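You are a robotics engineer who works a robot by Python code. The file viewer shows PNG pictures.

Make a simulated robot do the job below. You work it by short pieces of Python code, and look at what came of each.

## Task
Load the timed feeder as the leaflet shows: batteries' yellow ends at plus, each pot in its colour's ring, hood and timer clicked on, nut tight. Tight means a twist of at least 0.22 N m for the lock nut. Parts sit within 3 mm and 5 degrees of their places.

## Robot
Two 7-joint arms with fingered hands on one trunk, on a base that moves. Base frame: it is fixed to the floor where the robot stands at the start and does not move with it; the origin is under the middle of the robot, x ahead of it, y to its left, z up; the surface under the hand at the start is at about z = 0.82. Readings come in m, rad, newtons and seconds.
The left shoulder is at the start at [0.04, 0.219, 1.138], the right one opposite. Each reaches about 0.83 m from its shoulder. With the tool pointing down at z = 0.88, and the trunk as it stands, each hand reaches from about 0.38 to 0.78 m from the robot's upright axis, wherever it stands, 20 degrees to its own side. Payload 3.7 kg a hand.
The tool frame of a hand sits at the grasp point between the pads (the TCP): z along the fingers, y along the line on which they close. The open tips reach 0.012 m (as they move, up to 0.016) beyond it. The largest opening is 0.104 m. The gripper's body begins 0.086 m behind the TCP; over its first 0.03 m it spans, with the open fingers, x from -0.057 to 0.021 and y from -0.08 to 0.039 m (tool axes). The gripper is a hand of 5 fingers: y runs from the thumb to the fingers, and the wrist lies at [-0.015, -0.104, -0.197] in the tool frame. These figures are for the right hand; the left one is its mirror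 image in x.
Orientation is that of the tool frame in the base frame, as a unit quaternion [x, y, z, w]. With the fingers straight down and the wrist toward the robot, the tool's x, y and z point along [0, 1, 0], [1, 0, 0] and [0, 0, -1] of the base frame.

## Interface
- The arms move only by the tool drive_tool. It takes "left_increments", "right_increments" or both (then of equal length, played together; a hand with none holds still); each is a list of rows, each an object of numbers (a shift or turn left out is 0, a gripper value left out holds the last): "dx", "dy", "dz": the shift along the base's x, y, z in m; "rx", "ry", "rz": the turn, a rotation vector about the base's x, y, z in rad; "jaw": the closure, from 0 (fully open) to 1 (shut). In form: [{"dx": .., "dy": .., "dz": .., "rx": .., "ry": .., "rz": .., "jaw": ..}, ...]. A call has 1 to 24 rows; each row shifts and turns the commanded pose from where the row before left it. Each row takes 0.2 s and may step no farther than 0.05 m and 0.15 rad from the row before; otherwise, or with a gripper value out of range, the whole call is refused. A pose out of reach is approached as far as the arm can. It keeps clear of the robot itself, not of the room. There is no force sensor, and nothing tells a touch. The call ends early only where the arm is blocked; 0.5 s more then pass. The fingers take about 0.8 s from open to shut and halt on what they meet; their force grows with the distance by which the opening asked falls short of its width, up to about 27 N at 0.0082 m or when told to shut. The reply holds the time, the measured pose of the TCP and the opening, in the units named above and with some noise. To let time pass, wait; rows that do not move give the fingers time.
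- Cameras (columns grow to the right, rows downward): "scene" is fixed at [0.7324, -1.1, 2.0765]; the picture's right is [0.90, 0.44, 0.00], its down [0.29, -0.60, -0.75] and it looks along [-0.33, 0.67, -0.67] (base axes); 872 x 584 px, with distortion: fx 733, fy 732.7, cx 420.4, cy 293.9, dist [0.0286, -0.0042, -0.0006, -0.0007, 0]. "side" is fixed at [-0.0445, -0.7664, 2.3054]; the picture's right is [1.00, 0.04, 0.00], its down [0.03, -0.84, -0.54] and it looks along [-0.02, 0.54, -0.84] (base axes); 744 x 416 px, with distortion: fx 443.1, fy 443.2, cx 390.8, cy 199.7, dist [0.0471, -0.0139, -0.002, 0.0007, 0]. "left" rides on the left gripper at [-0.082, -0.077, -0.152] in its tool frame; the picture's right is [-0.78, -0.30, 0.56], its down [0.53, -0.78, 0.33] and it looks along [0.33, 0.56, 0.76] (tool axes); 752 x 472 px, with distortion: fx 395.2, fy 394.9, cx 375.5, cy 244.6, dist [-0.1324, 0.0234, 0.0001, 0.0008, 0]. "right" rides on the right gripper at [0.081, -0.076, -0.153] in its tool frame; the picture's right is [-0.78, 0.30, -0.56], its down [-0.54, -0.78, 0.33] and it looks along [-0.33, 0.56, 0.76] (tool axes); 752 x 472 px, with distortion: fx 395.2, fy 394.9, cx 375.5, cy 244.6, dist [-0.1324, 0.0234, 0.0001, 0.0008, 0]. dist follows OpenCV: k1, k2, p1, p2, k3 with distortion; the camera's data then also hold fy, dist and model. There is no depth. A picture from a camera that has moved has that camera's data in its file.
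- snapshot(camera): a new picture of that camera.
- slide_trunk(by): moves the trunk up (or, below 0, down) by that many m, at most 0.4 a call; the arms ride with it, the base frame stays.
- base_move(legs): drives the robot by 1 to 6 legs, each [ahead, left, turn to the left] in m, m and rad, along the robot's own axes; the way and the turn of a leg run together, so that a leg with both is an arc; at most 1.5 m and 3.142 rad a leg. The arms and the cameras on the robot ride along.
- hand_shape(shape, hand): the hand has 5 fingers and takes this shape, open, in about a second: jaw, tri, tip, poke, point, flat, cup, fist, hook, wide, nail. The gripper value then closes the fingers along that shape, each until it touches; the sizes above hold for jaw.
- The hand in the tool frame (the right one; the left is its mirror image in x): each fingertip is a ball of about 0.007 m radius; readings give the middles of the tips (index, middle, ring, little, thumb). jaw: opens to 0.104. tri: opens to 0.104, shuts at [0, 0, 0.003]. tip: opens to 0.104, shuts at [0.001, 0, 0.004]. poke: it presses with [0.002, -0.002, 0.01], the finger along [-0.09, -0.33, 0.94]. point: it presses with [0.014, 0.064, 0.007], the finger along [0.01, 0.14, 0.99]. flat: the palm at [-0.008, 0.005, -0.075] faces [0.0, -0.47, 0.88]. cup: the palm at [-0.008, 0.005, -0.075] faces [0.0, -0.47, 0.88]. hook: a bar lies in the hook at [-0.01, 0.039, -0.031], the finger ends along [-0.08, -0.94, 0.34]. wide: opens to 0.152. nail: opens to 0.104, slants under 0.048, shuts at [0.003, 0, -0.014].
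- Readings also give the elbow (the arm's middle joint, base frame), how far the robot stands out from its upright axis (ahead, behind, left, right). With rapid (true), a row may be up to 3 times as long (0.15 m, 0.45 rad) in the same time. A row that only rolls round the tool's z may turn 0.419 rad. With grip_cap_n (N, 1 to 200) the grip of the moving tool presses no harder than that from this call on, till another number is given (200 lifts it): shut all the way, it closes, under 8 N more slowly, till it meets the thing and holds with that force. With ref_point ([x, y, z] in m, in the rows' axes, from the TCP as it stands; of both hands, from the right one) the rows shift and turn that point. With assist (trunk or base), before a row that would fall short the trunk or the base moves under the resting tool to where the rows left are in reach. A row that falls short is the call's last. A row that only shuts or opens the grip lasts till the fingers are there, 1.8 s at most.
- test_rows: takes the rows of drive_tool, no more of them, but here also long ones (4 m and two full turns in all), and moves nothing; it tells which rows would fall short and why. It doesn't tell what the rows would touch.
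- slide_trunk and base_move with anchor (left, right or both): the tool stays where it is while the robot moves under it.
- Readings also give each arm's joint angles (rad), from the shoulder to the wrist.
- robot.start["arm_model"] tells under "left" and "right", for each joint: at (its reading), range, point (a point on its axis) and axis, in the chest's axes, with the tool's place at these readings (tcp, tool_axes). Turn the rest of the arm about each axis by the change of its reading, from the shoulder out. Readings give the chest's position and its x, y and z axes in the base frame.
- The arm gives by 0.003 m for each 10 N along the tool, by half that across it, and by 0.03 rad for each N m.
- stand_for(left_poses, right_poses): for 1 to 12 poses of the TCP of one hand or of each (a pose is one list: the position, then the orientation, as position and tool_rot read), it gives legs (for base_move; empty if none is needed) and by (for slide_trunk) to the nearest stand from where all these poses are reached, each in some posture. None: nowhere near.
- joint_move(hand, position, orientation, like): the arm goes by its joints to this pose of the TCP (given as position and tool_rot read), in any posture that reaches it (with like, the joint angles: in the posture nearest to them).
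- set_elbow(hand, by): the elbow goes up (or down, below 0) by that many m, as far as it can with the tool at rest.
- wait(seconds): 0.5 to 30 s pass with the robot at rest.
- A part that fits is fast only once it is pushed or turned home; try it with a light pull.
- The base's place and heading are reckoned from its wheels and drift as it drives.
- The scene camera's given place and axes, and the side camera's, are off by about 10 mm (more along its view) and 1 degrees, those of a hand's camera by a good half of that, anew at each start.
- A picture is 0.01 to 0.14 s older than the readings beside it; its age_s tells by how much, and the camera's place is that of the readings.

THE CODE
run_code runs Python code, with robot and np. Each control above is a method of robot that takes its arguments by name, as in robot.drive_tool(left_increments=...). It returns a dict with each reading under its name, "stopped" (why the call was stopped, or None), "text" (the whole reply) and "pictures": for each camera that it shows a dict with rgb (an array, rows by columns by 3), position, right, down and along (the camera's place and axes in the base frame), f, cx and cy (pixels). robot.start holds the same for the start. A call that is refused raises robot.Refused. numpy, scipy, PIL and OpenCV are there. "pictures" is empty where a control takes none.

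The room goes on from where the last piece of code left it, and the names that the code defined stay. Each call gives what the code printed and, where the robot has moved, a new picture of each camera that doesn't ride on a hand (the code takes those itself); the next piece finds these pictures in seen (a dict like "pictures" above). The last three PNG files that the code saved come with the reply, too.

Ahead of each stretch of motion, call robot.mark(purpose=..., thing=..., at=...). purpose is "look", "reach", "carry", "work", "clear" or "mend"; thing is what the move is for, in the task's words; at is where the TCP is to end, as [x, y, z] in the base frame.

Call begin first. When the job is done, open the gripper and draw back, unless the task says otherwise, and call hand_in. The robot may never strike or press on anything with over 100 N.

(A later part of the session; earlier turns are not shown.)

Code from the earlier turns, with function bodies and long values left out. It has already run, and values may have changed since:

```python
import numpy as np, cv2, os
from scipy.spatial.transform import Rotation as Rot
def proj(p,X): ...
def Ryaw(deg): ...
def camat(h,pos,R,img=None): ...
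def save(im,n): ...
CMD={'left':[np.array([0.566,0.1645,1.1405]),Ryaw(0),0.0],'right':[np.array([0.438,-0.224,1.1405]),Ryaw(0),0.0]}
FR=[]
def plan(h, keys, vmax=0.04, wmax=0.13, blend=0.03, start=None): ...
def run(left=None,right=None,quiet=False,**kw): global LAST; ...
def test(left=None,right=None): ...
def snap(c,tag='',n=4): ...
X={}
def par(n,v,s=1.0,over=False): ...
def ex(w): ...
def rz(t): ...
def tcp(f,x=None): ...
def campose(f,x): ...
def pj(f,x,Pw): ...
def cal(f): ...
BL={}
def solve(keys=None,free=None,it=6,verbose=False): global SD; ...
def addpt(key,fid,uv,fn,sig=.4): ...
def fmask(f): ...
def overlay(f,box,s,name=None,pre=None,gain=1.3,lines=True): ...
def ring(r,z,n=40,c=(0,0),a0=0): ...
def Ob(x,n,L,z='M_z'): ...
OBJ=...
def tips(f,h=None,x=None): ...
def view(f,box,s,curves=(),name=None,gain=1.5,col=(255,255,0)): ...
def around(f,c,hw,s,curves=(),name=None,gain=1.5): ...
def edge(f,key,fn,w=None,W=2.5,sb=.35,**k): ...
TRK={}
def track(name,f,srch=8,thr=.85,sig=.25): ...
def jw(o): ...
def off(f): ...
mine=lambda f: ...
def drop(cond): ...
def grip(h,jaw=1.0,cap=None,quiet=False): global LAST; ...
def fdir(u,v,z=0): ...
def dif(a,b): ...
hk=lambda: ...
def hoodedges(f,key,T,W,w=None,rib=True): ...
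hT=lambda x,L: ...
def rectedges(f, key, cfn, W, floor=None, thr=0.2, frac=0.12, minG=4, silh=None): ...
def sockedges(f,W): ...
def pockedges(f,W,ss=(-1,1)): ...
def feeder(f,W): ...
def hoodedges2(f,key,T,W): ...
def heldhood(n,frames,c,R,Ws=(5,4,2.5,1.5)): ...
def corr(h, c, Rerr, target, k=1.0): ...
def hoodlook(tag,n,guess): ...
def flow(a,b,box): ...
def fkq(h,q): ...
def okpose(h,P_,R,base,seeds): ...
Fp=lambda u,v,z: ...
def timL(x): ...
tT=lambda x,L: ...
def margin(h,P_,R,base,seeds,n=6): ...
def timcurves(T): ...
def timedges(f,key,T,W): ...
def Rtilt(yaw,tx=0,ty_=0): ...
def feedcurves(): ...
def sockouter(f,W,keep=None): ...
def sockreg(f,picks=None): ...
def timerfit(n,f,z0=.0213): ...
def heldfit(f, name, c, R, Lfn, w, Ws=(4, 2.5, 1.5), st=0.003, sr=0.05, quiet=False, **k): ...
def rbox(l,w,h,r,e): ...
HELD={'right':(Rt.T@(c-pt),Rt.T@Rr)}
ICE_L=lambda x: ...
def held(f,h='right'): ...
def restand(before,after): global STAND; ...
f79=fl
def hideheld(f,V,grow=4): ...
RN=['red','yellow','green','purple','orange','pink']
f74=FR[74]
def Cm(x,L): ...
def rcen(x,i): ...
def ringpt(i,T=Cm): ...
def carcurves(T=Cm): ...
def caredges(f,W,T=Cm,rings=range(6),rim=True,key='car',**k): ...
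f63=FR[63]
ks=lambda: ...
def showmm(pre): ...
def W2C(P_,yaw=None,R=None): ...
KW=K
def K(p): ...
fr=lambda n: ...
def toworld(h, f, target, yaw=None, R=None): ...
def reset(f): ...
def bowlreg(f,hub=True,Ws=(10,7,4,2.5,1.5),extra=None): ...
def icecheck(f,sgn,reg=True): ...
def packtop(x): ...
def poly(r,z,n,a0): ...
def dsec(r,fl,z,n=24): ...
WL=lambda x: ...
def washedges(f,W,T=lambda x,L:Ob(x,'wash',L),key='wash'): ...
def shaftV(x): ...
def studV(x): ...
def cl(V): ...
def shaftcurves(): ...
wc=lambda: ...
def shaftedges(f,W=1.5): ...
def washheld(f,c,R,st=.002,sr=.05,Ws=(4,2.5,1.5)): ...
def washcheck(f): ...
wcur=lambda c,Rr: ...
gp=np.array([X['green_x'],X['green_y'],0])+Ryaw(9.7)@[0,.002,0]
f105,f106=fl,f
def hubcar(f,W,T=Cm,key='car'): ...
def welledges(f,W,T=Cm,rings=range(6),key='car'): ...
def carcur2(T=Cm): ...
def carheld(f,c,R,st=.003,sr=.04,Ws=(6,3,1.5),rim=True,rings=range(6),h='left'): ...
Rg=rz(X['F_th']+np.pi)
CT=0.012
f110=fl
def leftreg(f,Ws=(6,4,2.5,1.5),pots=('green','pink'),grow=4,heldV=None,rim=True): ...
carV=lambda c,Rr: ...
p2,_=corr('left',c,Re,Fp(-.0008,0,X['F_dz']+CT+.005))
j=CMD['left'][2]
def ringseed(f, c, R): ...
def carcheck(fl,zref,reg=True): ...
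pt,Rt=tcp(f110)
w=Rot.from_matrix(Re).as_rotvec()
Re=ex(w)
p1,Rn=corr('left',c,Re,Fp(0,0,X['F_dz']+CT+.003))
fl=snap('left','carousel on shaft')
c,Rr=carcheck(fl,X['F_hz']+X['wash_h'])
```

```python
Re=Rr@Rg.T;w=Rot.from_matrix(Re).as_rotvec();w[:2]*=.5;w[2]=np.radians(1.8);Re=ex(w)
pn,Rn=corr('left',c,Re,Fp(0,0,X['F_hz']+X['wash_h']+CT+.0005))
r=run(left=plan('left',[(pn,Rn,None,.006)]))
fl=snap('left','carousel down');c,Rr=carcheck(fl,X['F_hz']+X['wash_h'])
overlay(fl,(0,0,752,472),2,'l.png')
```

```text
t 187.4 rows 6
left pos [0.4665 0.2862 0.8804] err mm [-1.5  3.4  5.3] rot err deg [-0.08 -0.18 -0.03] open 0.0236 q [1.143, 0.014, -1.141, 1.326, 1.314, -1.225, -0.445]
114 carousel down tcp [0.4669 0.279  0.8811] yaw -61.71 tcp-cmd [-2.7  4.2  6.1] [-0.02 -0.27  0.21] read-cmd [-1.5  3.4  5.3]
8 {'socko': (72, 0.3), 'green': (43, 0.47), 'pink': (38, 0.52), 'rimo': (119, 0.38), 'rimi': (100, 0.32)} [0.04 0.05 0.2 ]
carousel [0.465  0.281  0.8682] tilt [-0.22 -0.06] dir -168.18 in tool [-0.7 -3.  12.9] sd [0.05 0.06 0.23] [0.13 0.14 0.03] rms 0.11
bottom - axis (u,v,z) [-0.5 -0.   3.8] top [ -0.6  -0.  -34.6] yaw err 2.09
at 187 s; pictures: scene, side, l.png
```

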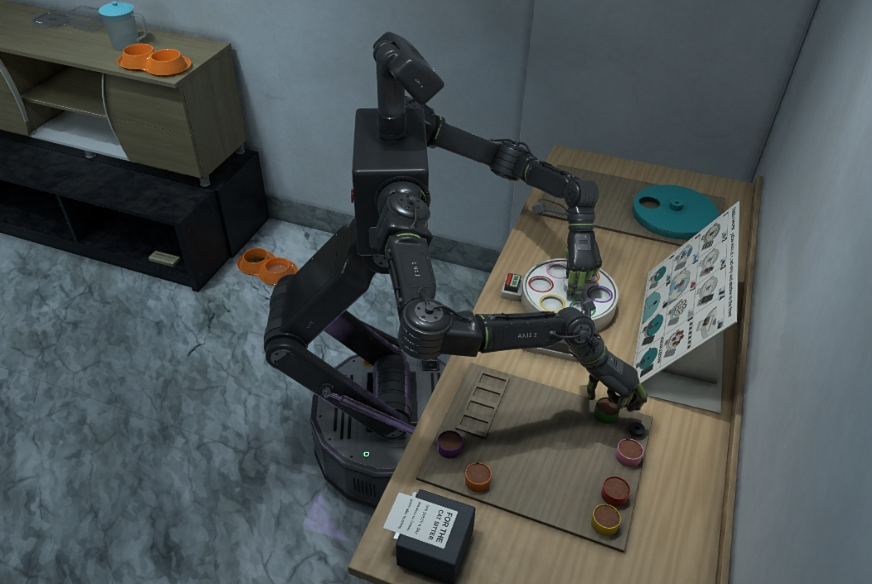

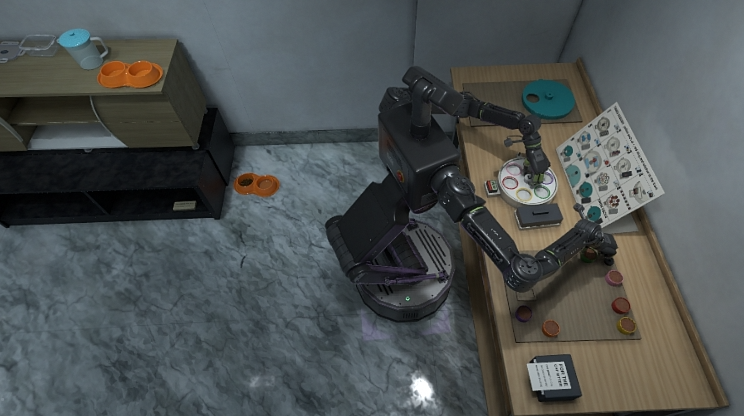

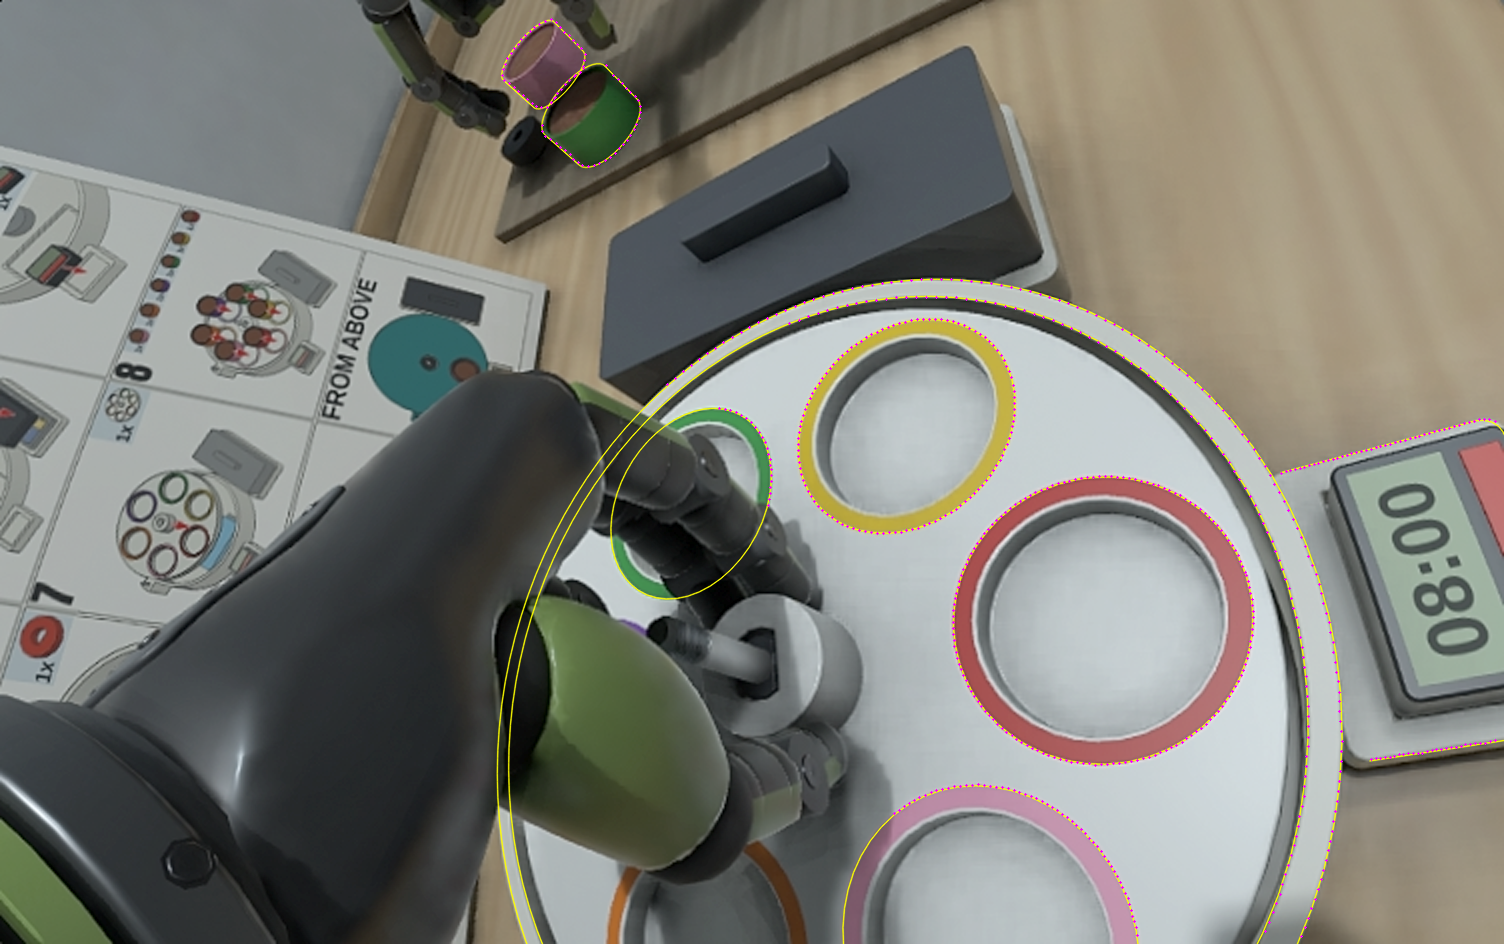

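```python
f114=fl
par('C_t',.013,.003)
for W in (3,1.5):
    for q in (f74,f63):
        Cc=campose(q,X)[1]
        def near(P3,p,Cc=Cc):
            n=P3-Cm(X,[0,0,0])[0];n[:,2]=0;n/=np.linalg.norm(n,axis=1)[:,None];d=Cc-P3;d[:,2]=0;d/=np.linalg.norm(d,axis=1)[:,None];return (n*d).sum(1)>.5
        edge(q,'carB',lambda x:Cm(x,ring(x['C_R'],-x['C_t'],96)),(-1,0,1),W,closed=True,keep=near,minG=2)
    solve([k for k in BL if k[1]=='carB'],lambda n:n=='C_t',4)
print('thickness',X['C_t'])
view(FR[111],(510,225,640,320),8,[],'s.png',gain=1)
p,R,j=CMD['left']
pn,Rn=corr('left',c,rz(np.radians(2.3)),c+fdir(.3,0,2.2))
r=run(left=[(p+[0,0,.0022],R,j),(pn,Rn,j),(pn,Rn,j)])
fl=snap('left','carousel trued');c,Rr=carcheck(fl,X['F_hz']+X['wash_h'])
view(f74,(470,0,620,150),6,[cl(Cm(X,ring(X['C_R'],-X['C_t'],60)))],'c.png')
```

```text
thickness 0.012694837395249757
t 188.2 rows 3
left pos [0.4665 0.2862 0.8807] err mm [-1.6  3.5  3.4] rot err deg [-0.28 -0.36 -0.09] open 0.0236 q [1.145, 0.005, -1.134, 1.302, 1.342, -1.237, -0.504]
115 carousel trued tcp [0.4674 0.279  0.8809] yaw -63.79 tcp-cmd [-2.3  4.3  3.7] [-0.31 -0.36  0.43] read-cmd [-1.5  3.6  3.4]
7 {'socko': (76, 0.36), 'green': (45, 0.55), 'pink': (39, 0.48), 'rimo': (118, 0.4), 'rimi': (89, 0.37)} [0.04 0.05 0.16]
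carousel [0.4651 0.2809 0.8678] tilt [-0.23 -0.09] dir -168.13 in tool [-1.2 -3.1 13.1] sd [0.05 0.07 0.22] [0.12 0.14 0.03] rms 0.11
bottom - axis (u,v,z) [-0.4 -0.1  3.4] top [ -0.5  -0.2 -35. ] yaw err 2.14
at 188 s; pictures: scene, side, s.png, c.png
```

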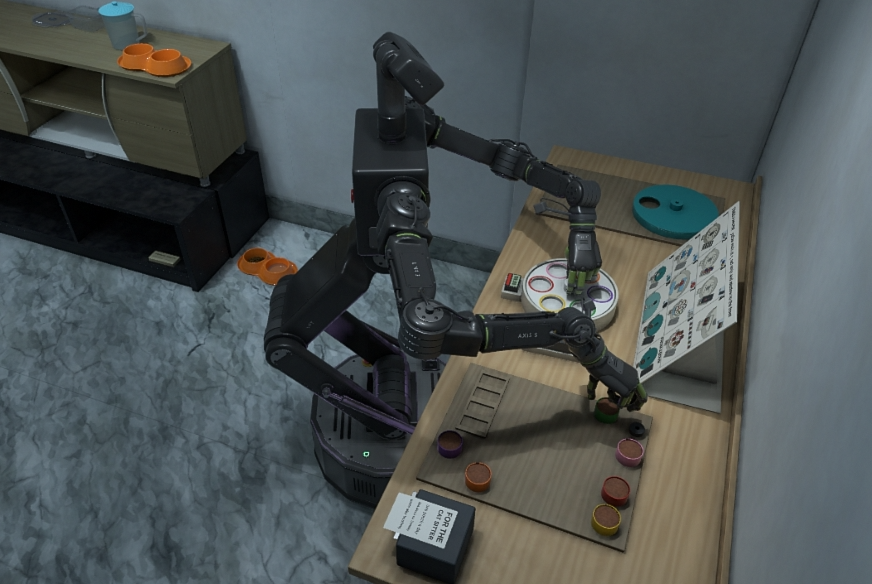

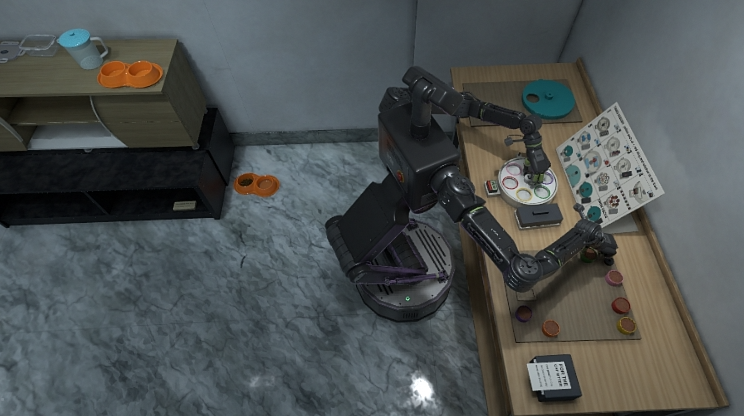

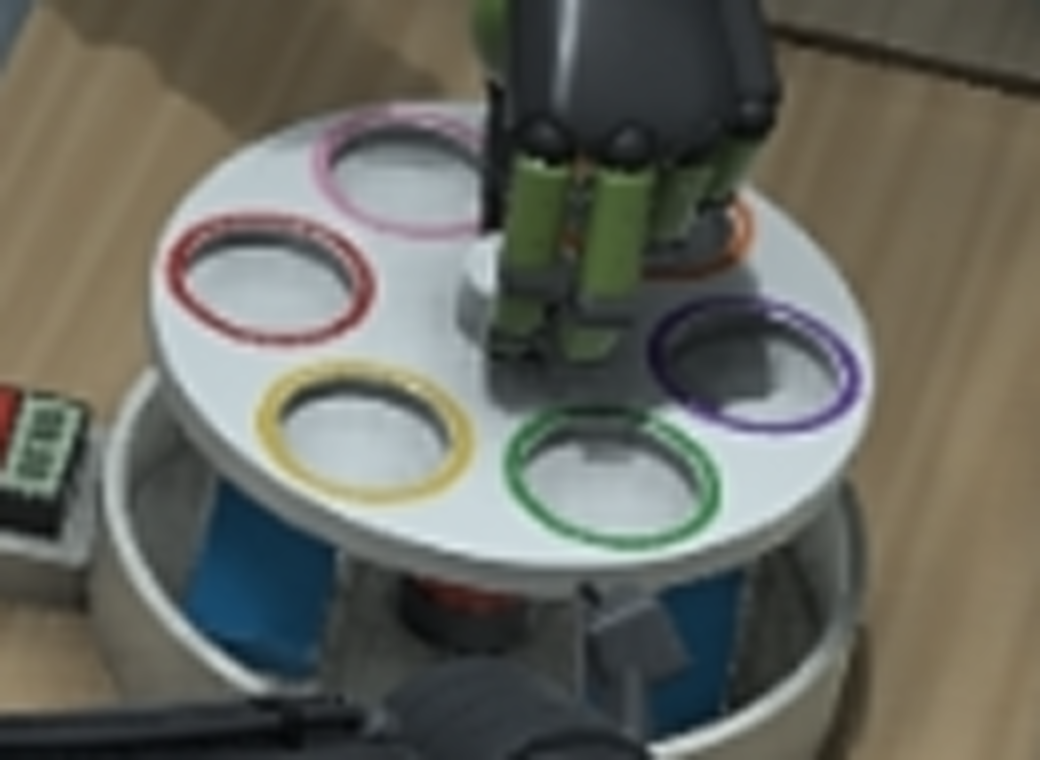

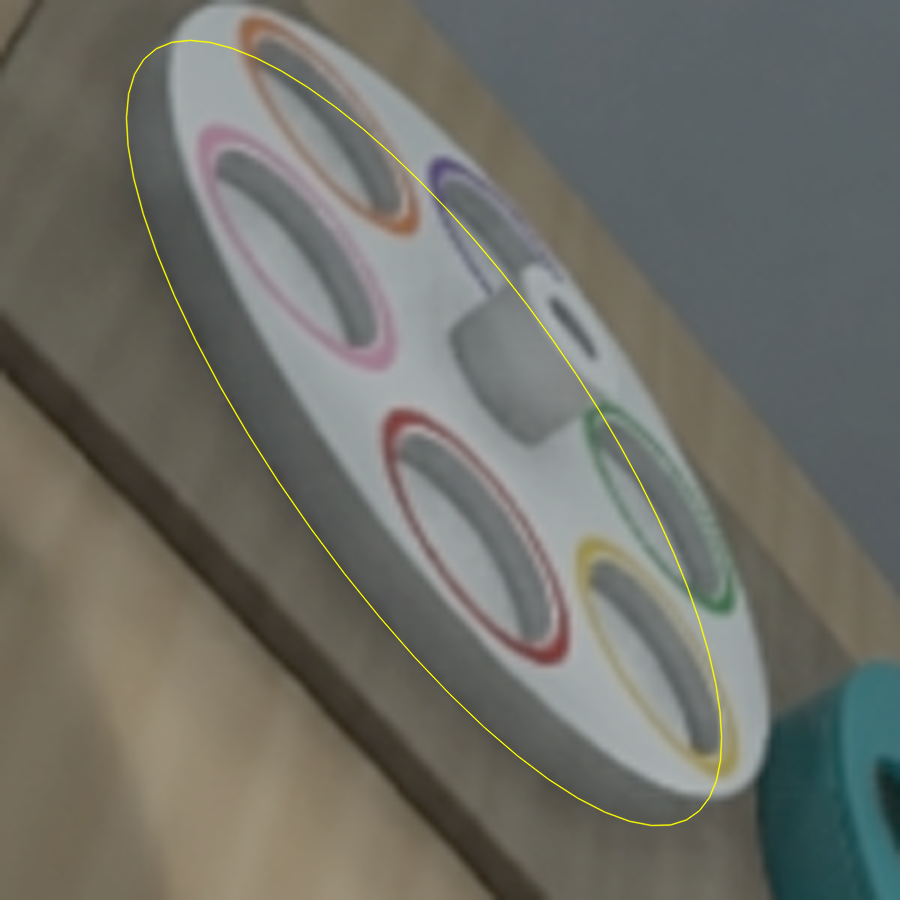

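```python
f115=fl
pn,Rn=corr('left',c,rz(np.radians(1.6)),c+[0,0,.0012])
r=run(left=[(pn,Rn,j),(pn,Rn,j)])
fl=snap('left','carousel trued 2');c,Rr=carcheck(fl,X['F_hz']+X['wash_h'])
# lid model
g=cal(f105)
par('D_x',.62,.03);par('D_y',.78,.03);par('D_z',.853,.01);par('D_R',.117,.01);par('D_th',np.pi,.3);par('D_wc',.072,.01);par('D_wr',.03,.01);par('D_hr',.017,.005);par('D_hz',.02,.01);par('D_t',.023,.01);par('D_br',.0048,.002)
def Dm(x,L): return np.atleast_2d(L)@rz(x['D_th']).T+[x['D_x'],x['D_y'],x['D_z']]
addpt('tmpa',105,(790/2,58/2),lambda x:Dm(x,[0,0,x['D_hz']])[0],1);addpt('tmpa',79,(790/2,343/2),lambda x:Dm(x,[0,0,x['D_hz']])[0],1)
addpt('tmpa',74,np.array([470,0])+np.array((771,683))/4-.375,lambda x:Dm(x,[0,0,x['D_hz']])[0],1)
addpt('tmpb',105,(828/2,219/2),lambda x:Dm(x,[x['D_wc'],0,0])[0],2);addpt('tmpb',79,(839/2,428/2),lambda x:Dm(x,[x['D_wc'],0,0])[0],1)
addpt('tmpb',74,np.array([470,0])+np.array((625,577))/4-.375,lambda x:Dm(x,[x['D_wc'],0,0])[0],1)
solve([k for k in BL if str(k[1]).startswith('tmp')],lambda n:n.startswith('D_'),6);showmm('D_');drop(lambda k:str(k[1]).startswith('tmp'))
def lidcurves(T=Dm): return [cl(T(X,ring(X['D_R'],z,72))) for z in(0,-X['D_t'])]+[cl(T(X,ring(X['D_hr'],z))) for z in(0,X['D_hz'])]+[cl(T(X,ring(X['D_wr'],0,40,(X['D_wc'],0)))),cl(T(X,ring(X['D_br'],X['D_hz'])))]
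view(f105,(280,0,580,200),4,lidcurves(),'a.png');view(f74,(580,95,700,260),6,lidcurves(),'b.png');view(f79,(325,100,495,270),6,lidcurves(),'c.png')
```

```text
t 188.7 rows 2
left pos [0.4667 0.2861 0.8808] err mm [-1.2  3.6  2.3] rot err deg [-0.05 -0.32  0.09] open 0.0235 q [1.148, -0.002, -1.131, 1.286, 1.358, -1.248, -0.538]
116 carousel trued 2 tcp [0.4675 0.2789 0.8808] yaw -65.57 tcp-cmd [-2.   4.3  2.3] [-0.11 -0.35  0.24] read-cmd [-1.2  3.6  2.3]
7 {'socko': (81, 0.39), 'green': (40, 0.43), 'pink': (37, 0.45), 'rimo': (118, 0.39), 'rimi': (97, 0.35)} [0.03 0.04 0.15]
carousel [0.4652 0.2808 0.8673] tilt [-0.24  0.03] dir -168.5 in tool [-1.3 -3.1 13.3] sd [0.05 0.07 0.22] [0.12 0.15 0.03] rms 0.12
bottom - axis (u,v,z) [-0.3 -0.2  3. ] top [ -0.5  -0.2 -35.4] yaw err 1.76
D_x=618.90±1.75  D_y=761.30±1.10  D_z=852.50±1.48  D_R=117.00  D_th=186.06±1.23  D_wc=72.04±2.35  D_wr=30.00  D_hr=17.00  D_hz=18.69±1.93  D_t=23.00  D_br=4.80
at 189 s; pictures: scene, side, a.png, b.png, c.png
```

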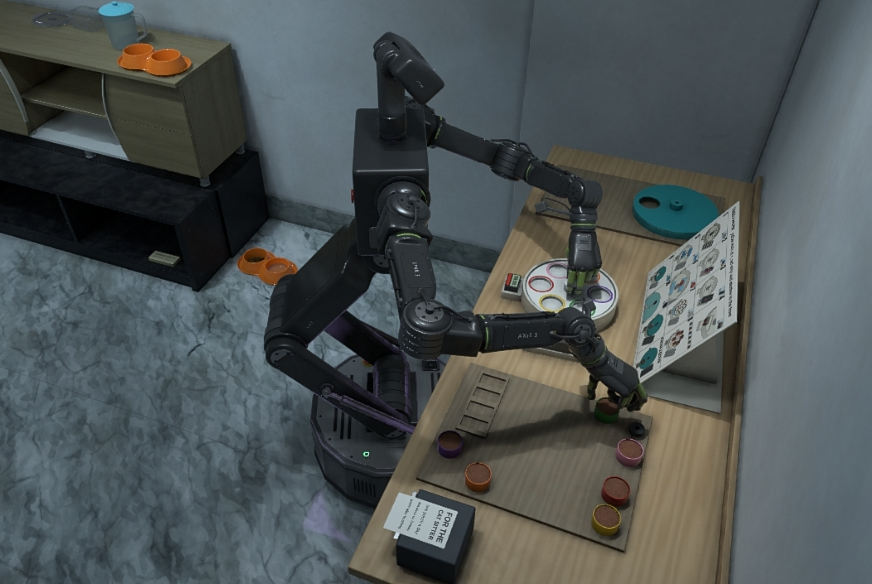

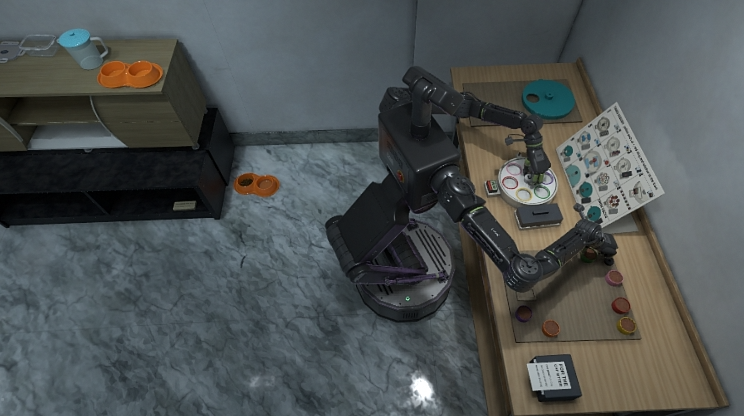

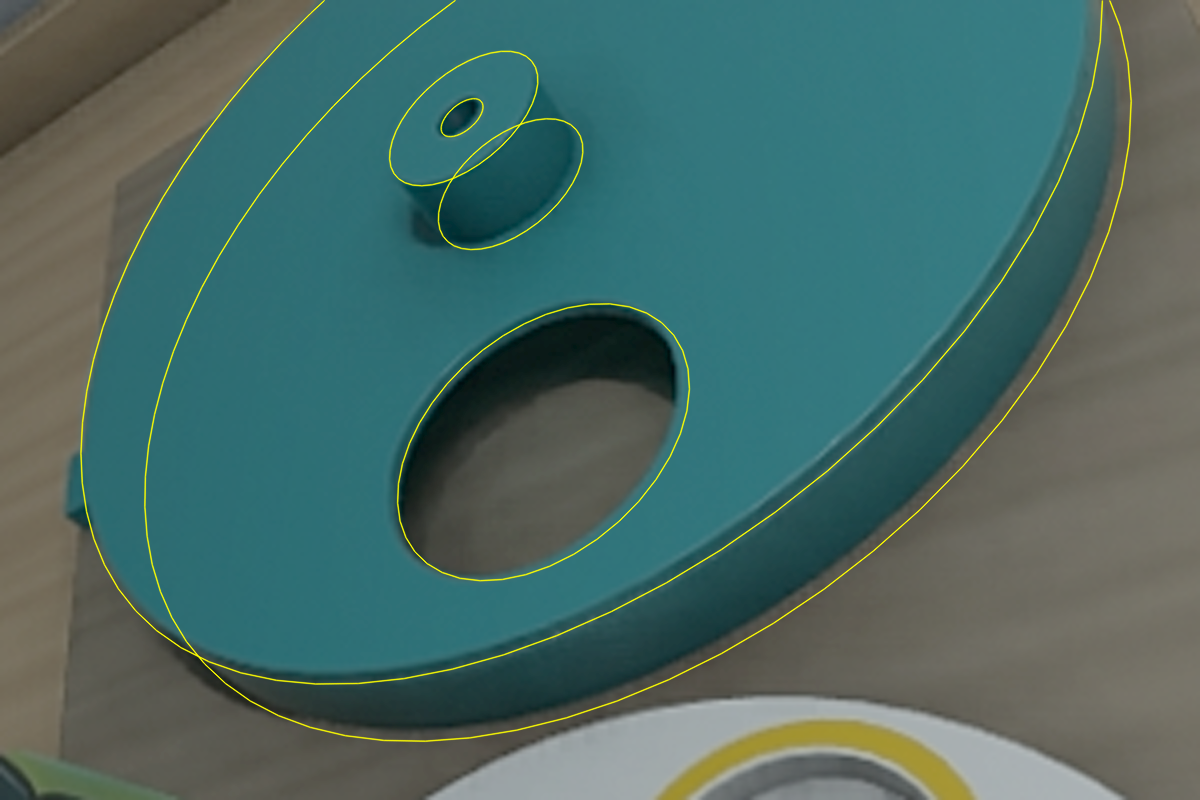

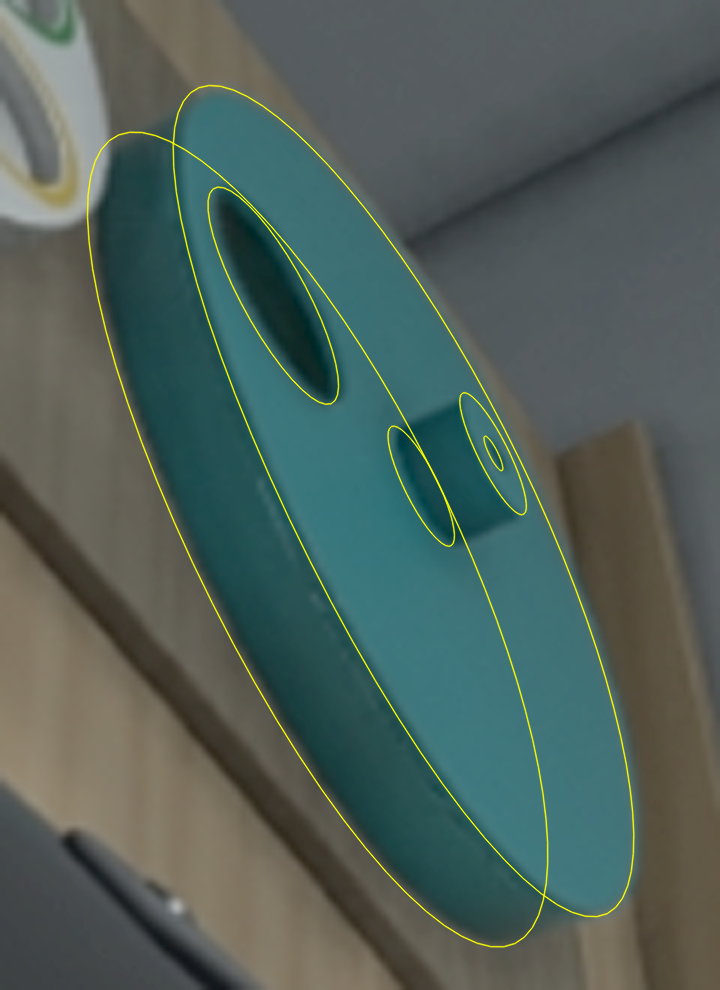

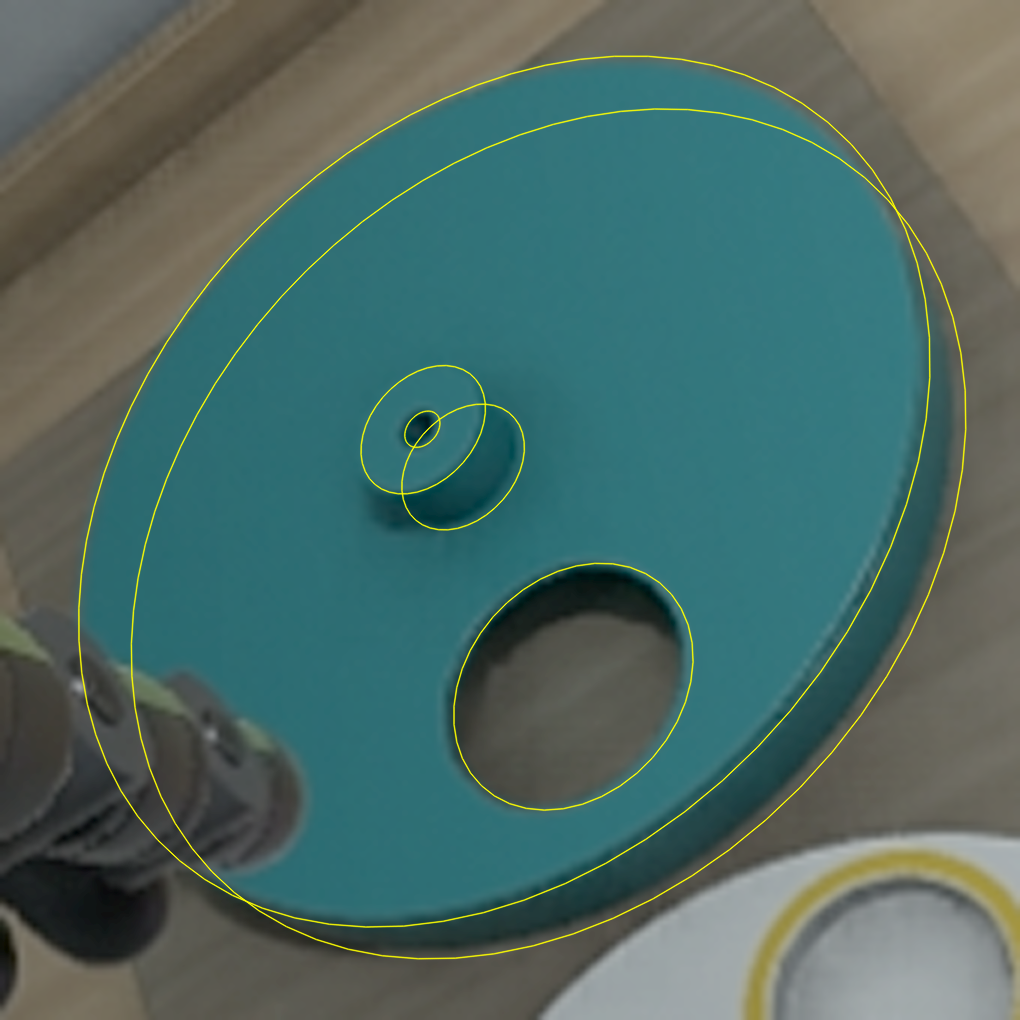

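```python
robot.mark(purpose='clear',thing='carousel',at=[0.49,0.62,0.985])
grip('left',jw(.05))
fl=snap('left','carousel released');c,Rr=carcheck(fl,X['F_hz']+X['wash_h']);f117=fl
m=fmask({'rgb':fl['rgb'],'cam':'left'})
pts=np.array([Fp(.0719*np.cos(a),.0719*np.sin(a),.875) for a in np.pi+np.arange(6)*np.pi/3])
for P_ in [(0.49,0.62,0.985),(0.47,0.60,1.0)]:
  for y in(-65,-50,-35,-20):
    uv=proj(camat('left',P_,Ryaw(y)),pts);print(P_,y,np.round(uv).astype(int).tolist(),[int(0<=u<752 and 0<=v<472 and m[int(v),int(u)]) for u,v in uv])
```

```text
left pos [0.4669 0.2828 0.8811] err mm [-1.   0.3  2.6] rot err deg [-0.19 -0.24 -0.13] open 0.0504 q [1.147, 0.0, -1.131, 1.288, 1.36, -1.246, -0.538]
tips [-0.0089, 0.0315, 0.0036] [0.0086, 0.0325, 0.0042] [-0.0002, -0.0335, 0.0035]
117 carousel released tcp [0.467  0.2775 0.8803] yaw -65.61 tcp-cmd [-2.5  2.9  1.8] [-0.29 -0.38  0.21] read-cmd [-1.   0.3  2.6]
7 {'socko': (83, 0.33), 'green': (42, 0.46), 'pink': (36, 0.37), 'rimo': (118, 0.33), 'rimi': (51, 0.32)} [0.04 0.04 0.15]
carousel [0.4651 0.2808 0.8672] tilt [-0.31 -0.02] dir -170.0 in tool [-0.4 -4.2 13. ] sd [0.05 0.07 0.23] [0.13 0.15 0.03] rms 0.12
bottom - axis (u,v,z) [-0.4 -0.3  2.8] top [ -0.6  -0.3 -35.6] yaw err 0.27
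(0.49, 0.62, 0.985) -65 [[542, -34], [491, -45], [433, -10], [414, 39], [454, 58], [525, 21]] [0, 0, 0, 1, 1, 1]
(0.49, 0.62, 0.985) -50 [[650, -52], [597, -77], [523, -48], [489, 4], [528, 37], [615, 11]] [0, 0, 0, 1, 1, 1]
(0.49, 0.62, 0.985) -35 [[793, -54], [734, -98], [633, -74], [580, -18], [613, 30], [720, 22]] [0, 0, 0, 0, 1, 1]
(0.49, 0.62, 0.985) -20 [[1099, -73], [1017, -155], [782, -89], [690, -23], [711, 45], [848, 60]] [0, 0, 0, 0, 1, 0]
(0.47, 0.6, 1.0) -65 [[529, -1], [481, -15], [424, 18], [404, 68], [443, 90], [511, 55]] [0, 0, 1, 1, 1, 1]
(0.47, 0.6, 1.0) -50 [[626, -16], [577, -45], [506, -18], [473, 34], [508, 69], [591, 46]] [0, 0, 0, 1, 1, 1]
(0.47, 0.6, 1.0) -35 [[743, -11], [695, -58], [606, -42], [555, 11], [583, 61], [681, 56]] [0, 0, 0, 1, 1, 1]
(0.47, 0.6, 1.0) -20 [[912, 14], [870, -64], [729, -49], [651, 6], [667, 72], [781, 92]] [0, 0, 0, 1, 1, 0]
at 190 s; pictures: scene, side
```

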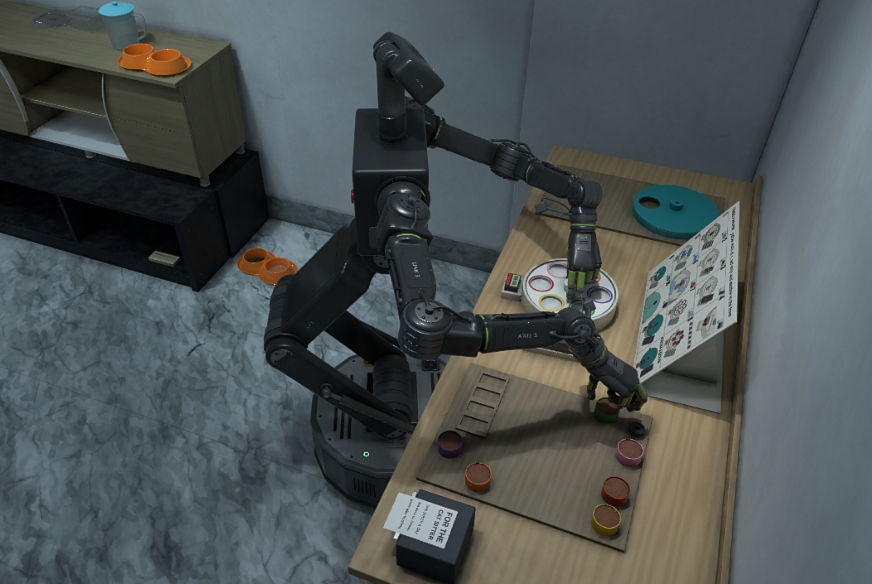

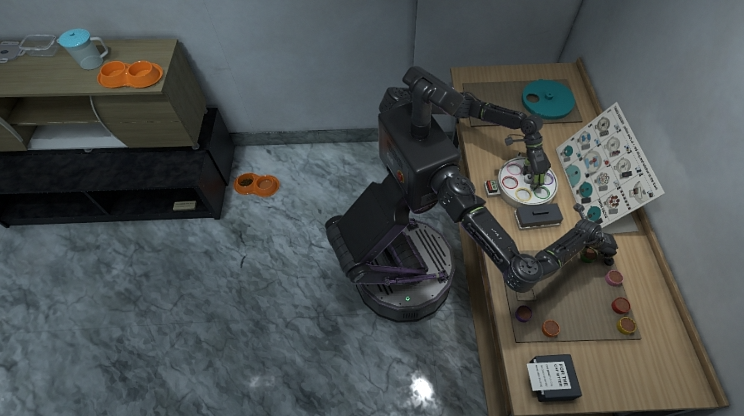

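```python
par('Q_x',c[0],.002);par('Q_y',c[1],.002);par('Q_z',.8672,.002);par('Q_th',np.radians(-170.0),.05)
def Qm(x,L): return np.atleast_2d(L)@rz(x['Q_th']).T+[x['Q_x'],x['Q_y'],x['Q_z']]
p,R,j=CMD['left']
pl=plan('left',[(p+[0,0,.03],None,None,.02),(p+[0,0,.085],None,None,.035),KW((0.47,0.575,1.03),-65,None,.04)])
pn,Rn=toworld('right',f106,gp+[0,0,.8545],9.7)
pr=plan('right',[(pn+[0,0,.0006],Rn,None,.008)])
pr=[tuple(CMD['right'])]*(len(pl)-len(pr))+pr
t=test(left=pl,right=pr)
if 'short' not in t['text']:
    robot.mark(purpose='reach',thing='green pot',at=[float(v) for v in pn])
    r=run(left=pl,right=pr)
    grip('right',1.0,12)
    f=snap('right','green gripped');fl=snap('left','waiting')
    POT_L=lambda x:np.vstack([ring(x['pot_r'],0),ring(x['pot_r'],x['pot_h'])])
    print(sum(track(k,f,10,.8) for k in TRK));solve(mine(f),lambda n:n.startswith(f"f{f['id']}_"),4);off(f)
    c,Rr=heldfit(f,'pot',np.array([X['green_x'],X['green_y'],X['M_z']]),np.eye(3),POT_L,OBJ['green'][1],st=.002,sr=.005)
    print(tips(f)[[0,1,4]])
    overlay(f,(250,210,450,420),5,'r.png',gain=1.6)
    view(fl,(0,0,752,472),2,carcurves(Qm)+feedcurves()[:1],'l.png')
```

```text
13 rows: every row is in reach
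left fingertips at the last pose, as now bent (base frame): [[0.471, 0.552, 1.029], [0.487, 0.559, 1.029], [0.485, 0.602, 1.091], [0.494, 0.607, 1.095], [0.451, 0.614, 1.03]]
right fingertips at the last pose, as now bent (base frame): [[0.689, -0.003, 0.85], [0.692, -0.021, 0.85], [0.649, -0.045, 0.91], [0.65, -0.057, 0.916], [0.612, -0.026, 0.851]]
t 193.6 rows 13
left pos [0.4693 0.5834 1.0331] err mm [3.2 0.4 3.1] rot err deg [-0.31 -0.19 -0.26] open 0.0504 q [1.518, 0.246, -0.864, 0.71, 1.616, -1.726, -1.133]
right pos [ 0.6543 -0.0189  0.8536] err mm [ 1.6 -1.   0.9] rot err deg [0.22 0.01 0.34] open 0.0652 q [1.189, 1.503, -1.428, 1.714, 1.066, -0.812, 0.763]
right pos [ 0.6543 -0.0187  0.8538] err mm [ 1.6 -0.8  1.1] rot err deg [0.22 0.01 0.34] open 0.0432 q [1.189, 1.503, -1.428, 1.714, 1.066, -0.813, 0.763]
tips [0.0089, 0.0272, 0.0038] [-0.0093, 0.0276, 0.0035] [-0.0006, -0.0322, 0.0029]
1
118 green gripped tcp [ 0.653  -0.0265  0.8542] yaw 9.91 tcp-cmd [1.  0.7 1.4] [ 0.3  -0.03  0.29] read-cmd [ 1.6 -0.9  1.1]
pot world [ 0.6509 -0.0282  0.8316] rot change deg [-0.23  0.13 -0.  ] in tool [-1.3 -2.4 22.6] sd [0.57 0.4  1.21] [0.25 0.28 0.28]
[[ 0.6782 -0.013   0.8504]
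 [ 0.6817 -0.0309  0.8507]
 [ 0.6213 -0.0326  0.8512]]
at 195 s; pictures: scene, side, r.png, l.png
```

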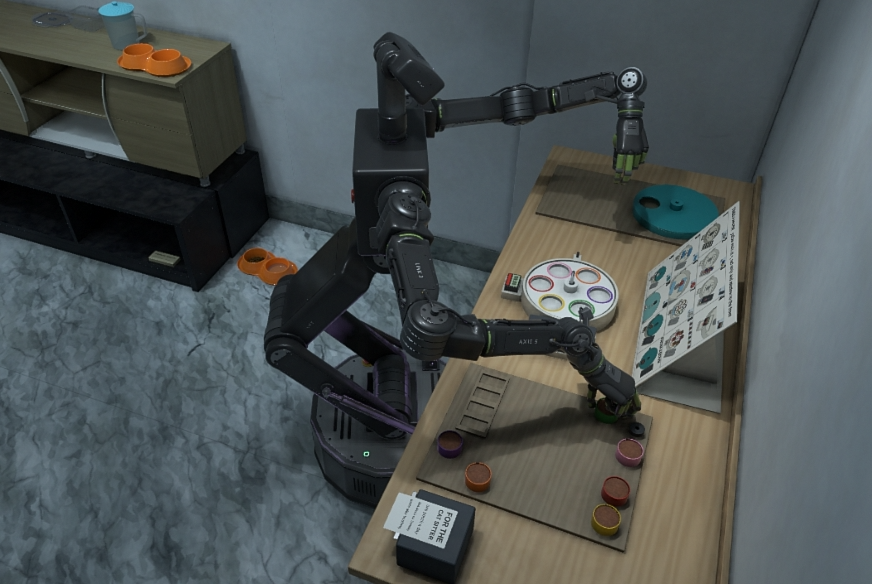

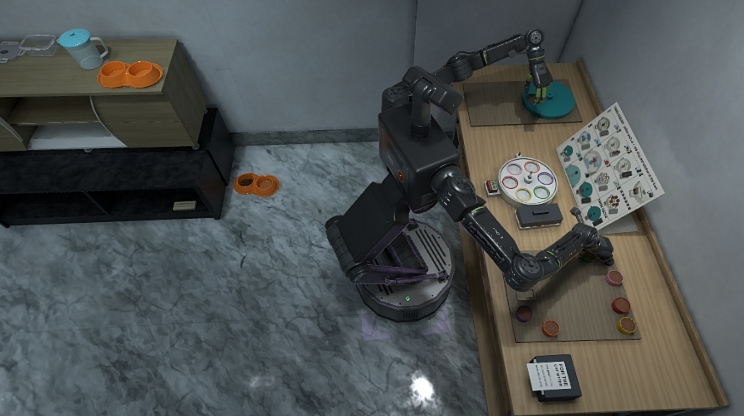

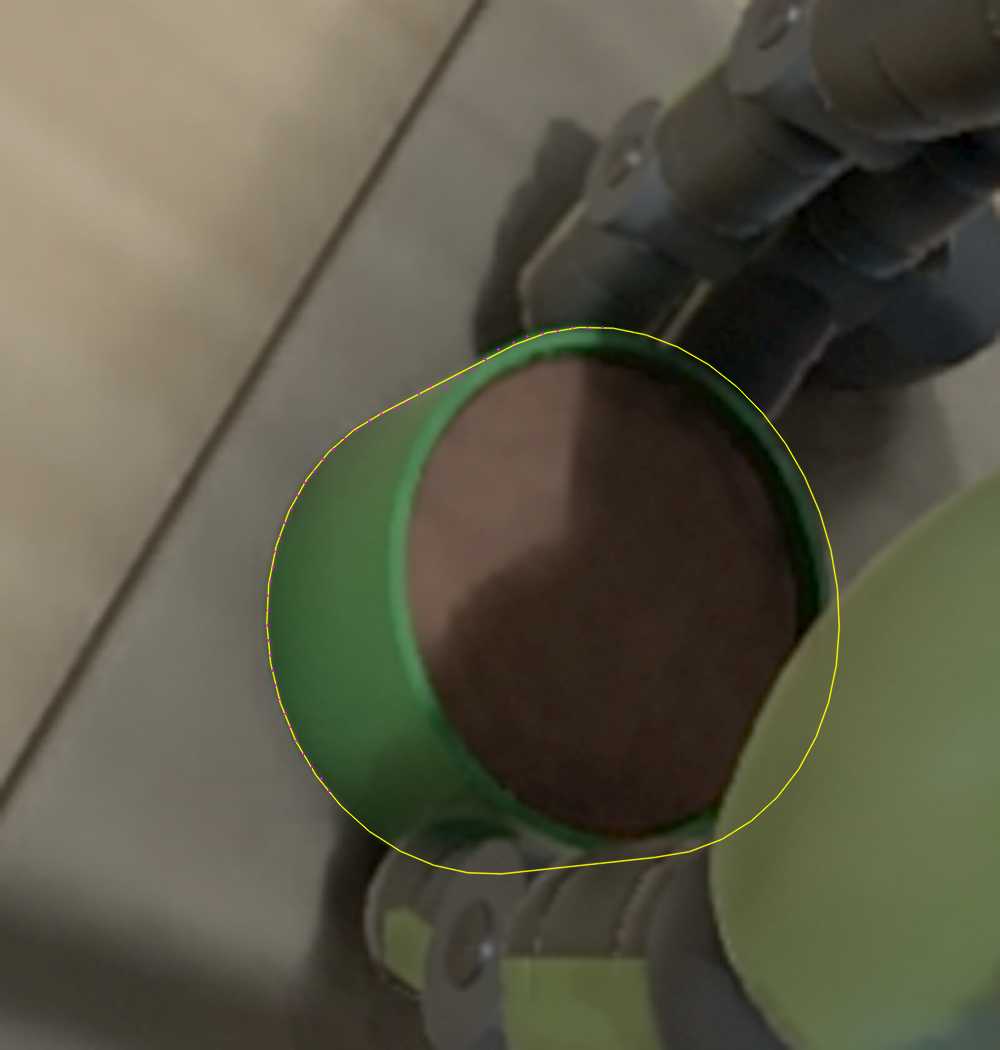

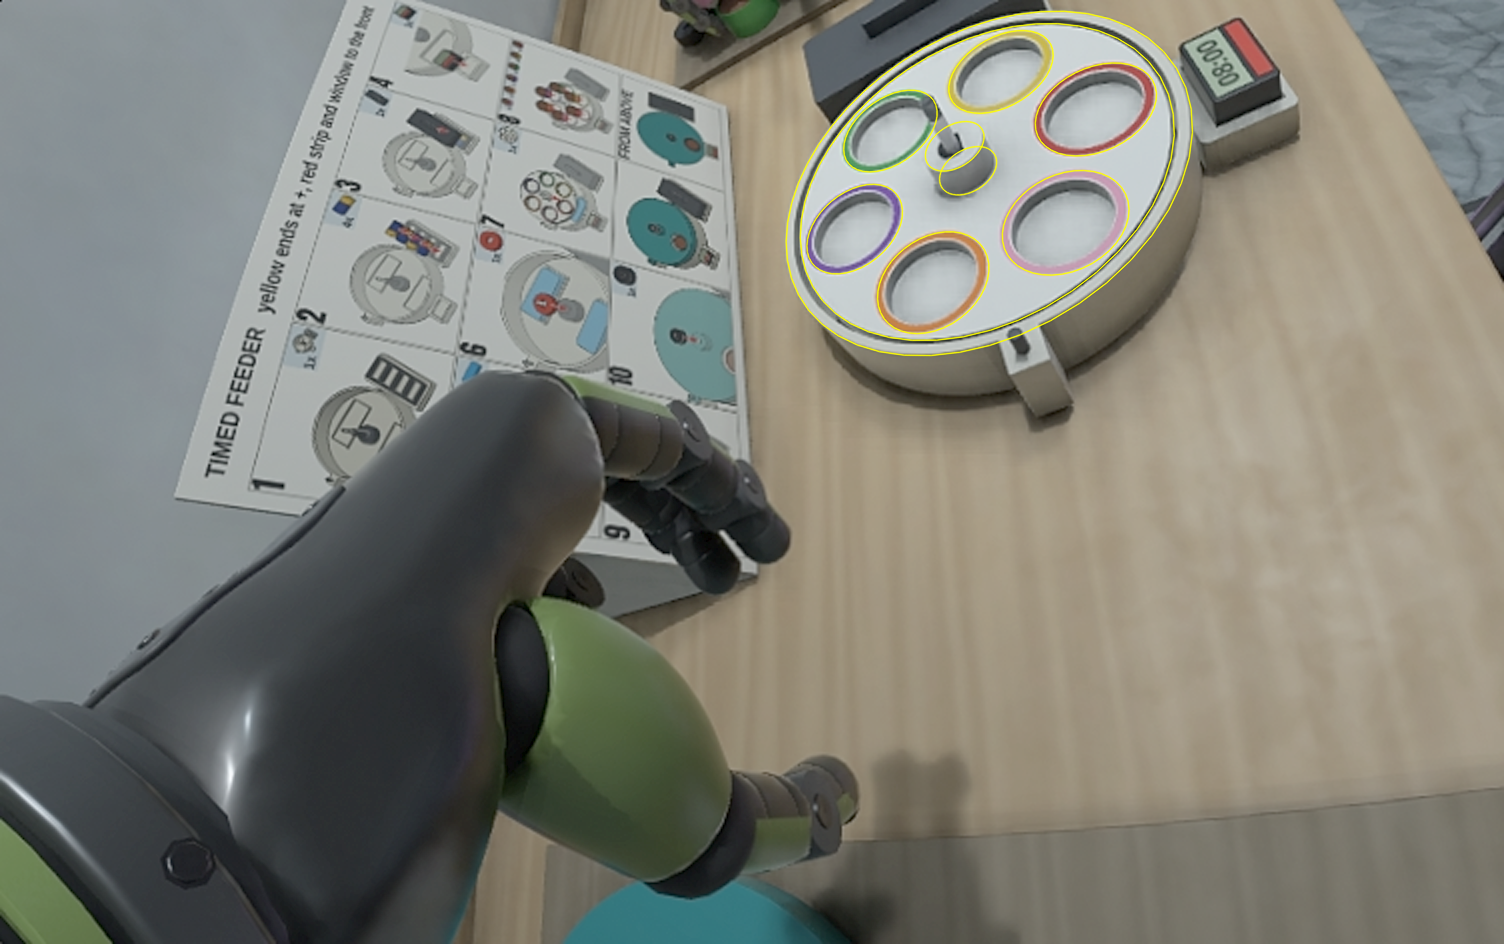

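```python
f118,f119=f,fl
def pc(n,T=None):
    T=T or (lambda x,L:Ob(x,n,L))
    return [cl(T(X,ring(X['pot_rb'],0))),cl(T(X,ring(X['pot_r'],X['pot_h']))),cl(T(X,ring(X['pot_ri'],X['pot_h'])))]
par('pot_rb',.0245,.002);par('pot_ri',.0225,.002)
POT_L=lambda x:np.vstack([ring(x['pot_rb'],0),ring(x['pot_r'],x['pot_h'])])
PW={k:OBJ[k][1] for k in RN};print(PW)
for k in RN: OBJ[k]=(lambda x,k=k:Ob(x,k,POT_L(x)),PW[k])
def potedges(f,k,W,T=None,key=None,hull=True):
    T=T or (lambda x,L:Ob(x,k,L));key=key or k
    if hull: edge(f,key,lambda x:T(x,POT_L(x)),None,W,hull=True,sig=.5,minG=3,step=2.5)
    Cc=campose(f,X)[1];c0=T(X,[0,0,0])[0]
    def near(P3,p):
        n=P3-c0;n[:,2]=0;n/=np.linalg.norm(n,axis=1)[:,None];d=Cc-P3;return (n*d).sum(1)/d[:,2]>.12
    if f['cam']!='scene': edge(f,key+'i',lambda x:T(x,ring(x['pot_ri'],x['pot_h'],48)),None,min(W,1.8),closed=True,keep=near,minG=3,step=2.5)
sets=[(88,'green'),(90,'green'),(87,'green'),(106,'green'),(88,'pink'),(90,'pink'),(75,'purple'),(77,'purple'),(77,'orange'),(110,'green'),(113,'green'),(113,'pink')]
for W in (2,1.5,1.2):
    for i,k in sets: potedges(FR[i],k,W)
    solve([('ed',k+s,i) for i,k in sets for s in('','i') if ('ed',k+s,i) in BL],lambda n:n.startswith('pot_') or n in[k+s for k in RN for s in('_x','_y')] or n.startswith(('f106_','f75_','f77_')),4)
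showmm('pot_')
ims=[around(FR[i],[X[k+'_x'],X[k+'_y'],.845],hw,480//(2*hw),pc(k),gain=1.6)[:480,:480] for i,k,hw in [(88,'green',80),(88,'pink',60),(106,'green',60),(75,'purple',60),(77,'purple',48),(113,'green',30)]]
save(np.vstack([np.hstack(ims[:3]),np.hstack(ims[3:])]),'a.png')
```

```text
{'red': (2, -1, -1), 'yellow': (1, 1, -2), 'green': (-1, 2, -1), 'purple': (0, -1, 1), 'orange': (2, -1, -1), 'pink': (1, -2, 1)}
pot_r=24.90±0.06  pot_h=26.39±0.07  pot_rb=24.93±0.07  pot_ri=23.23±0.07
at 195 s; pictures: a.png
```

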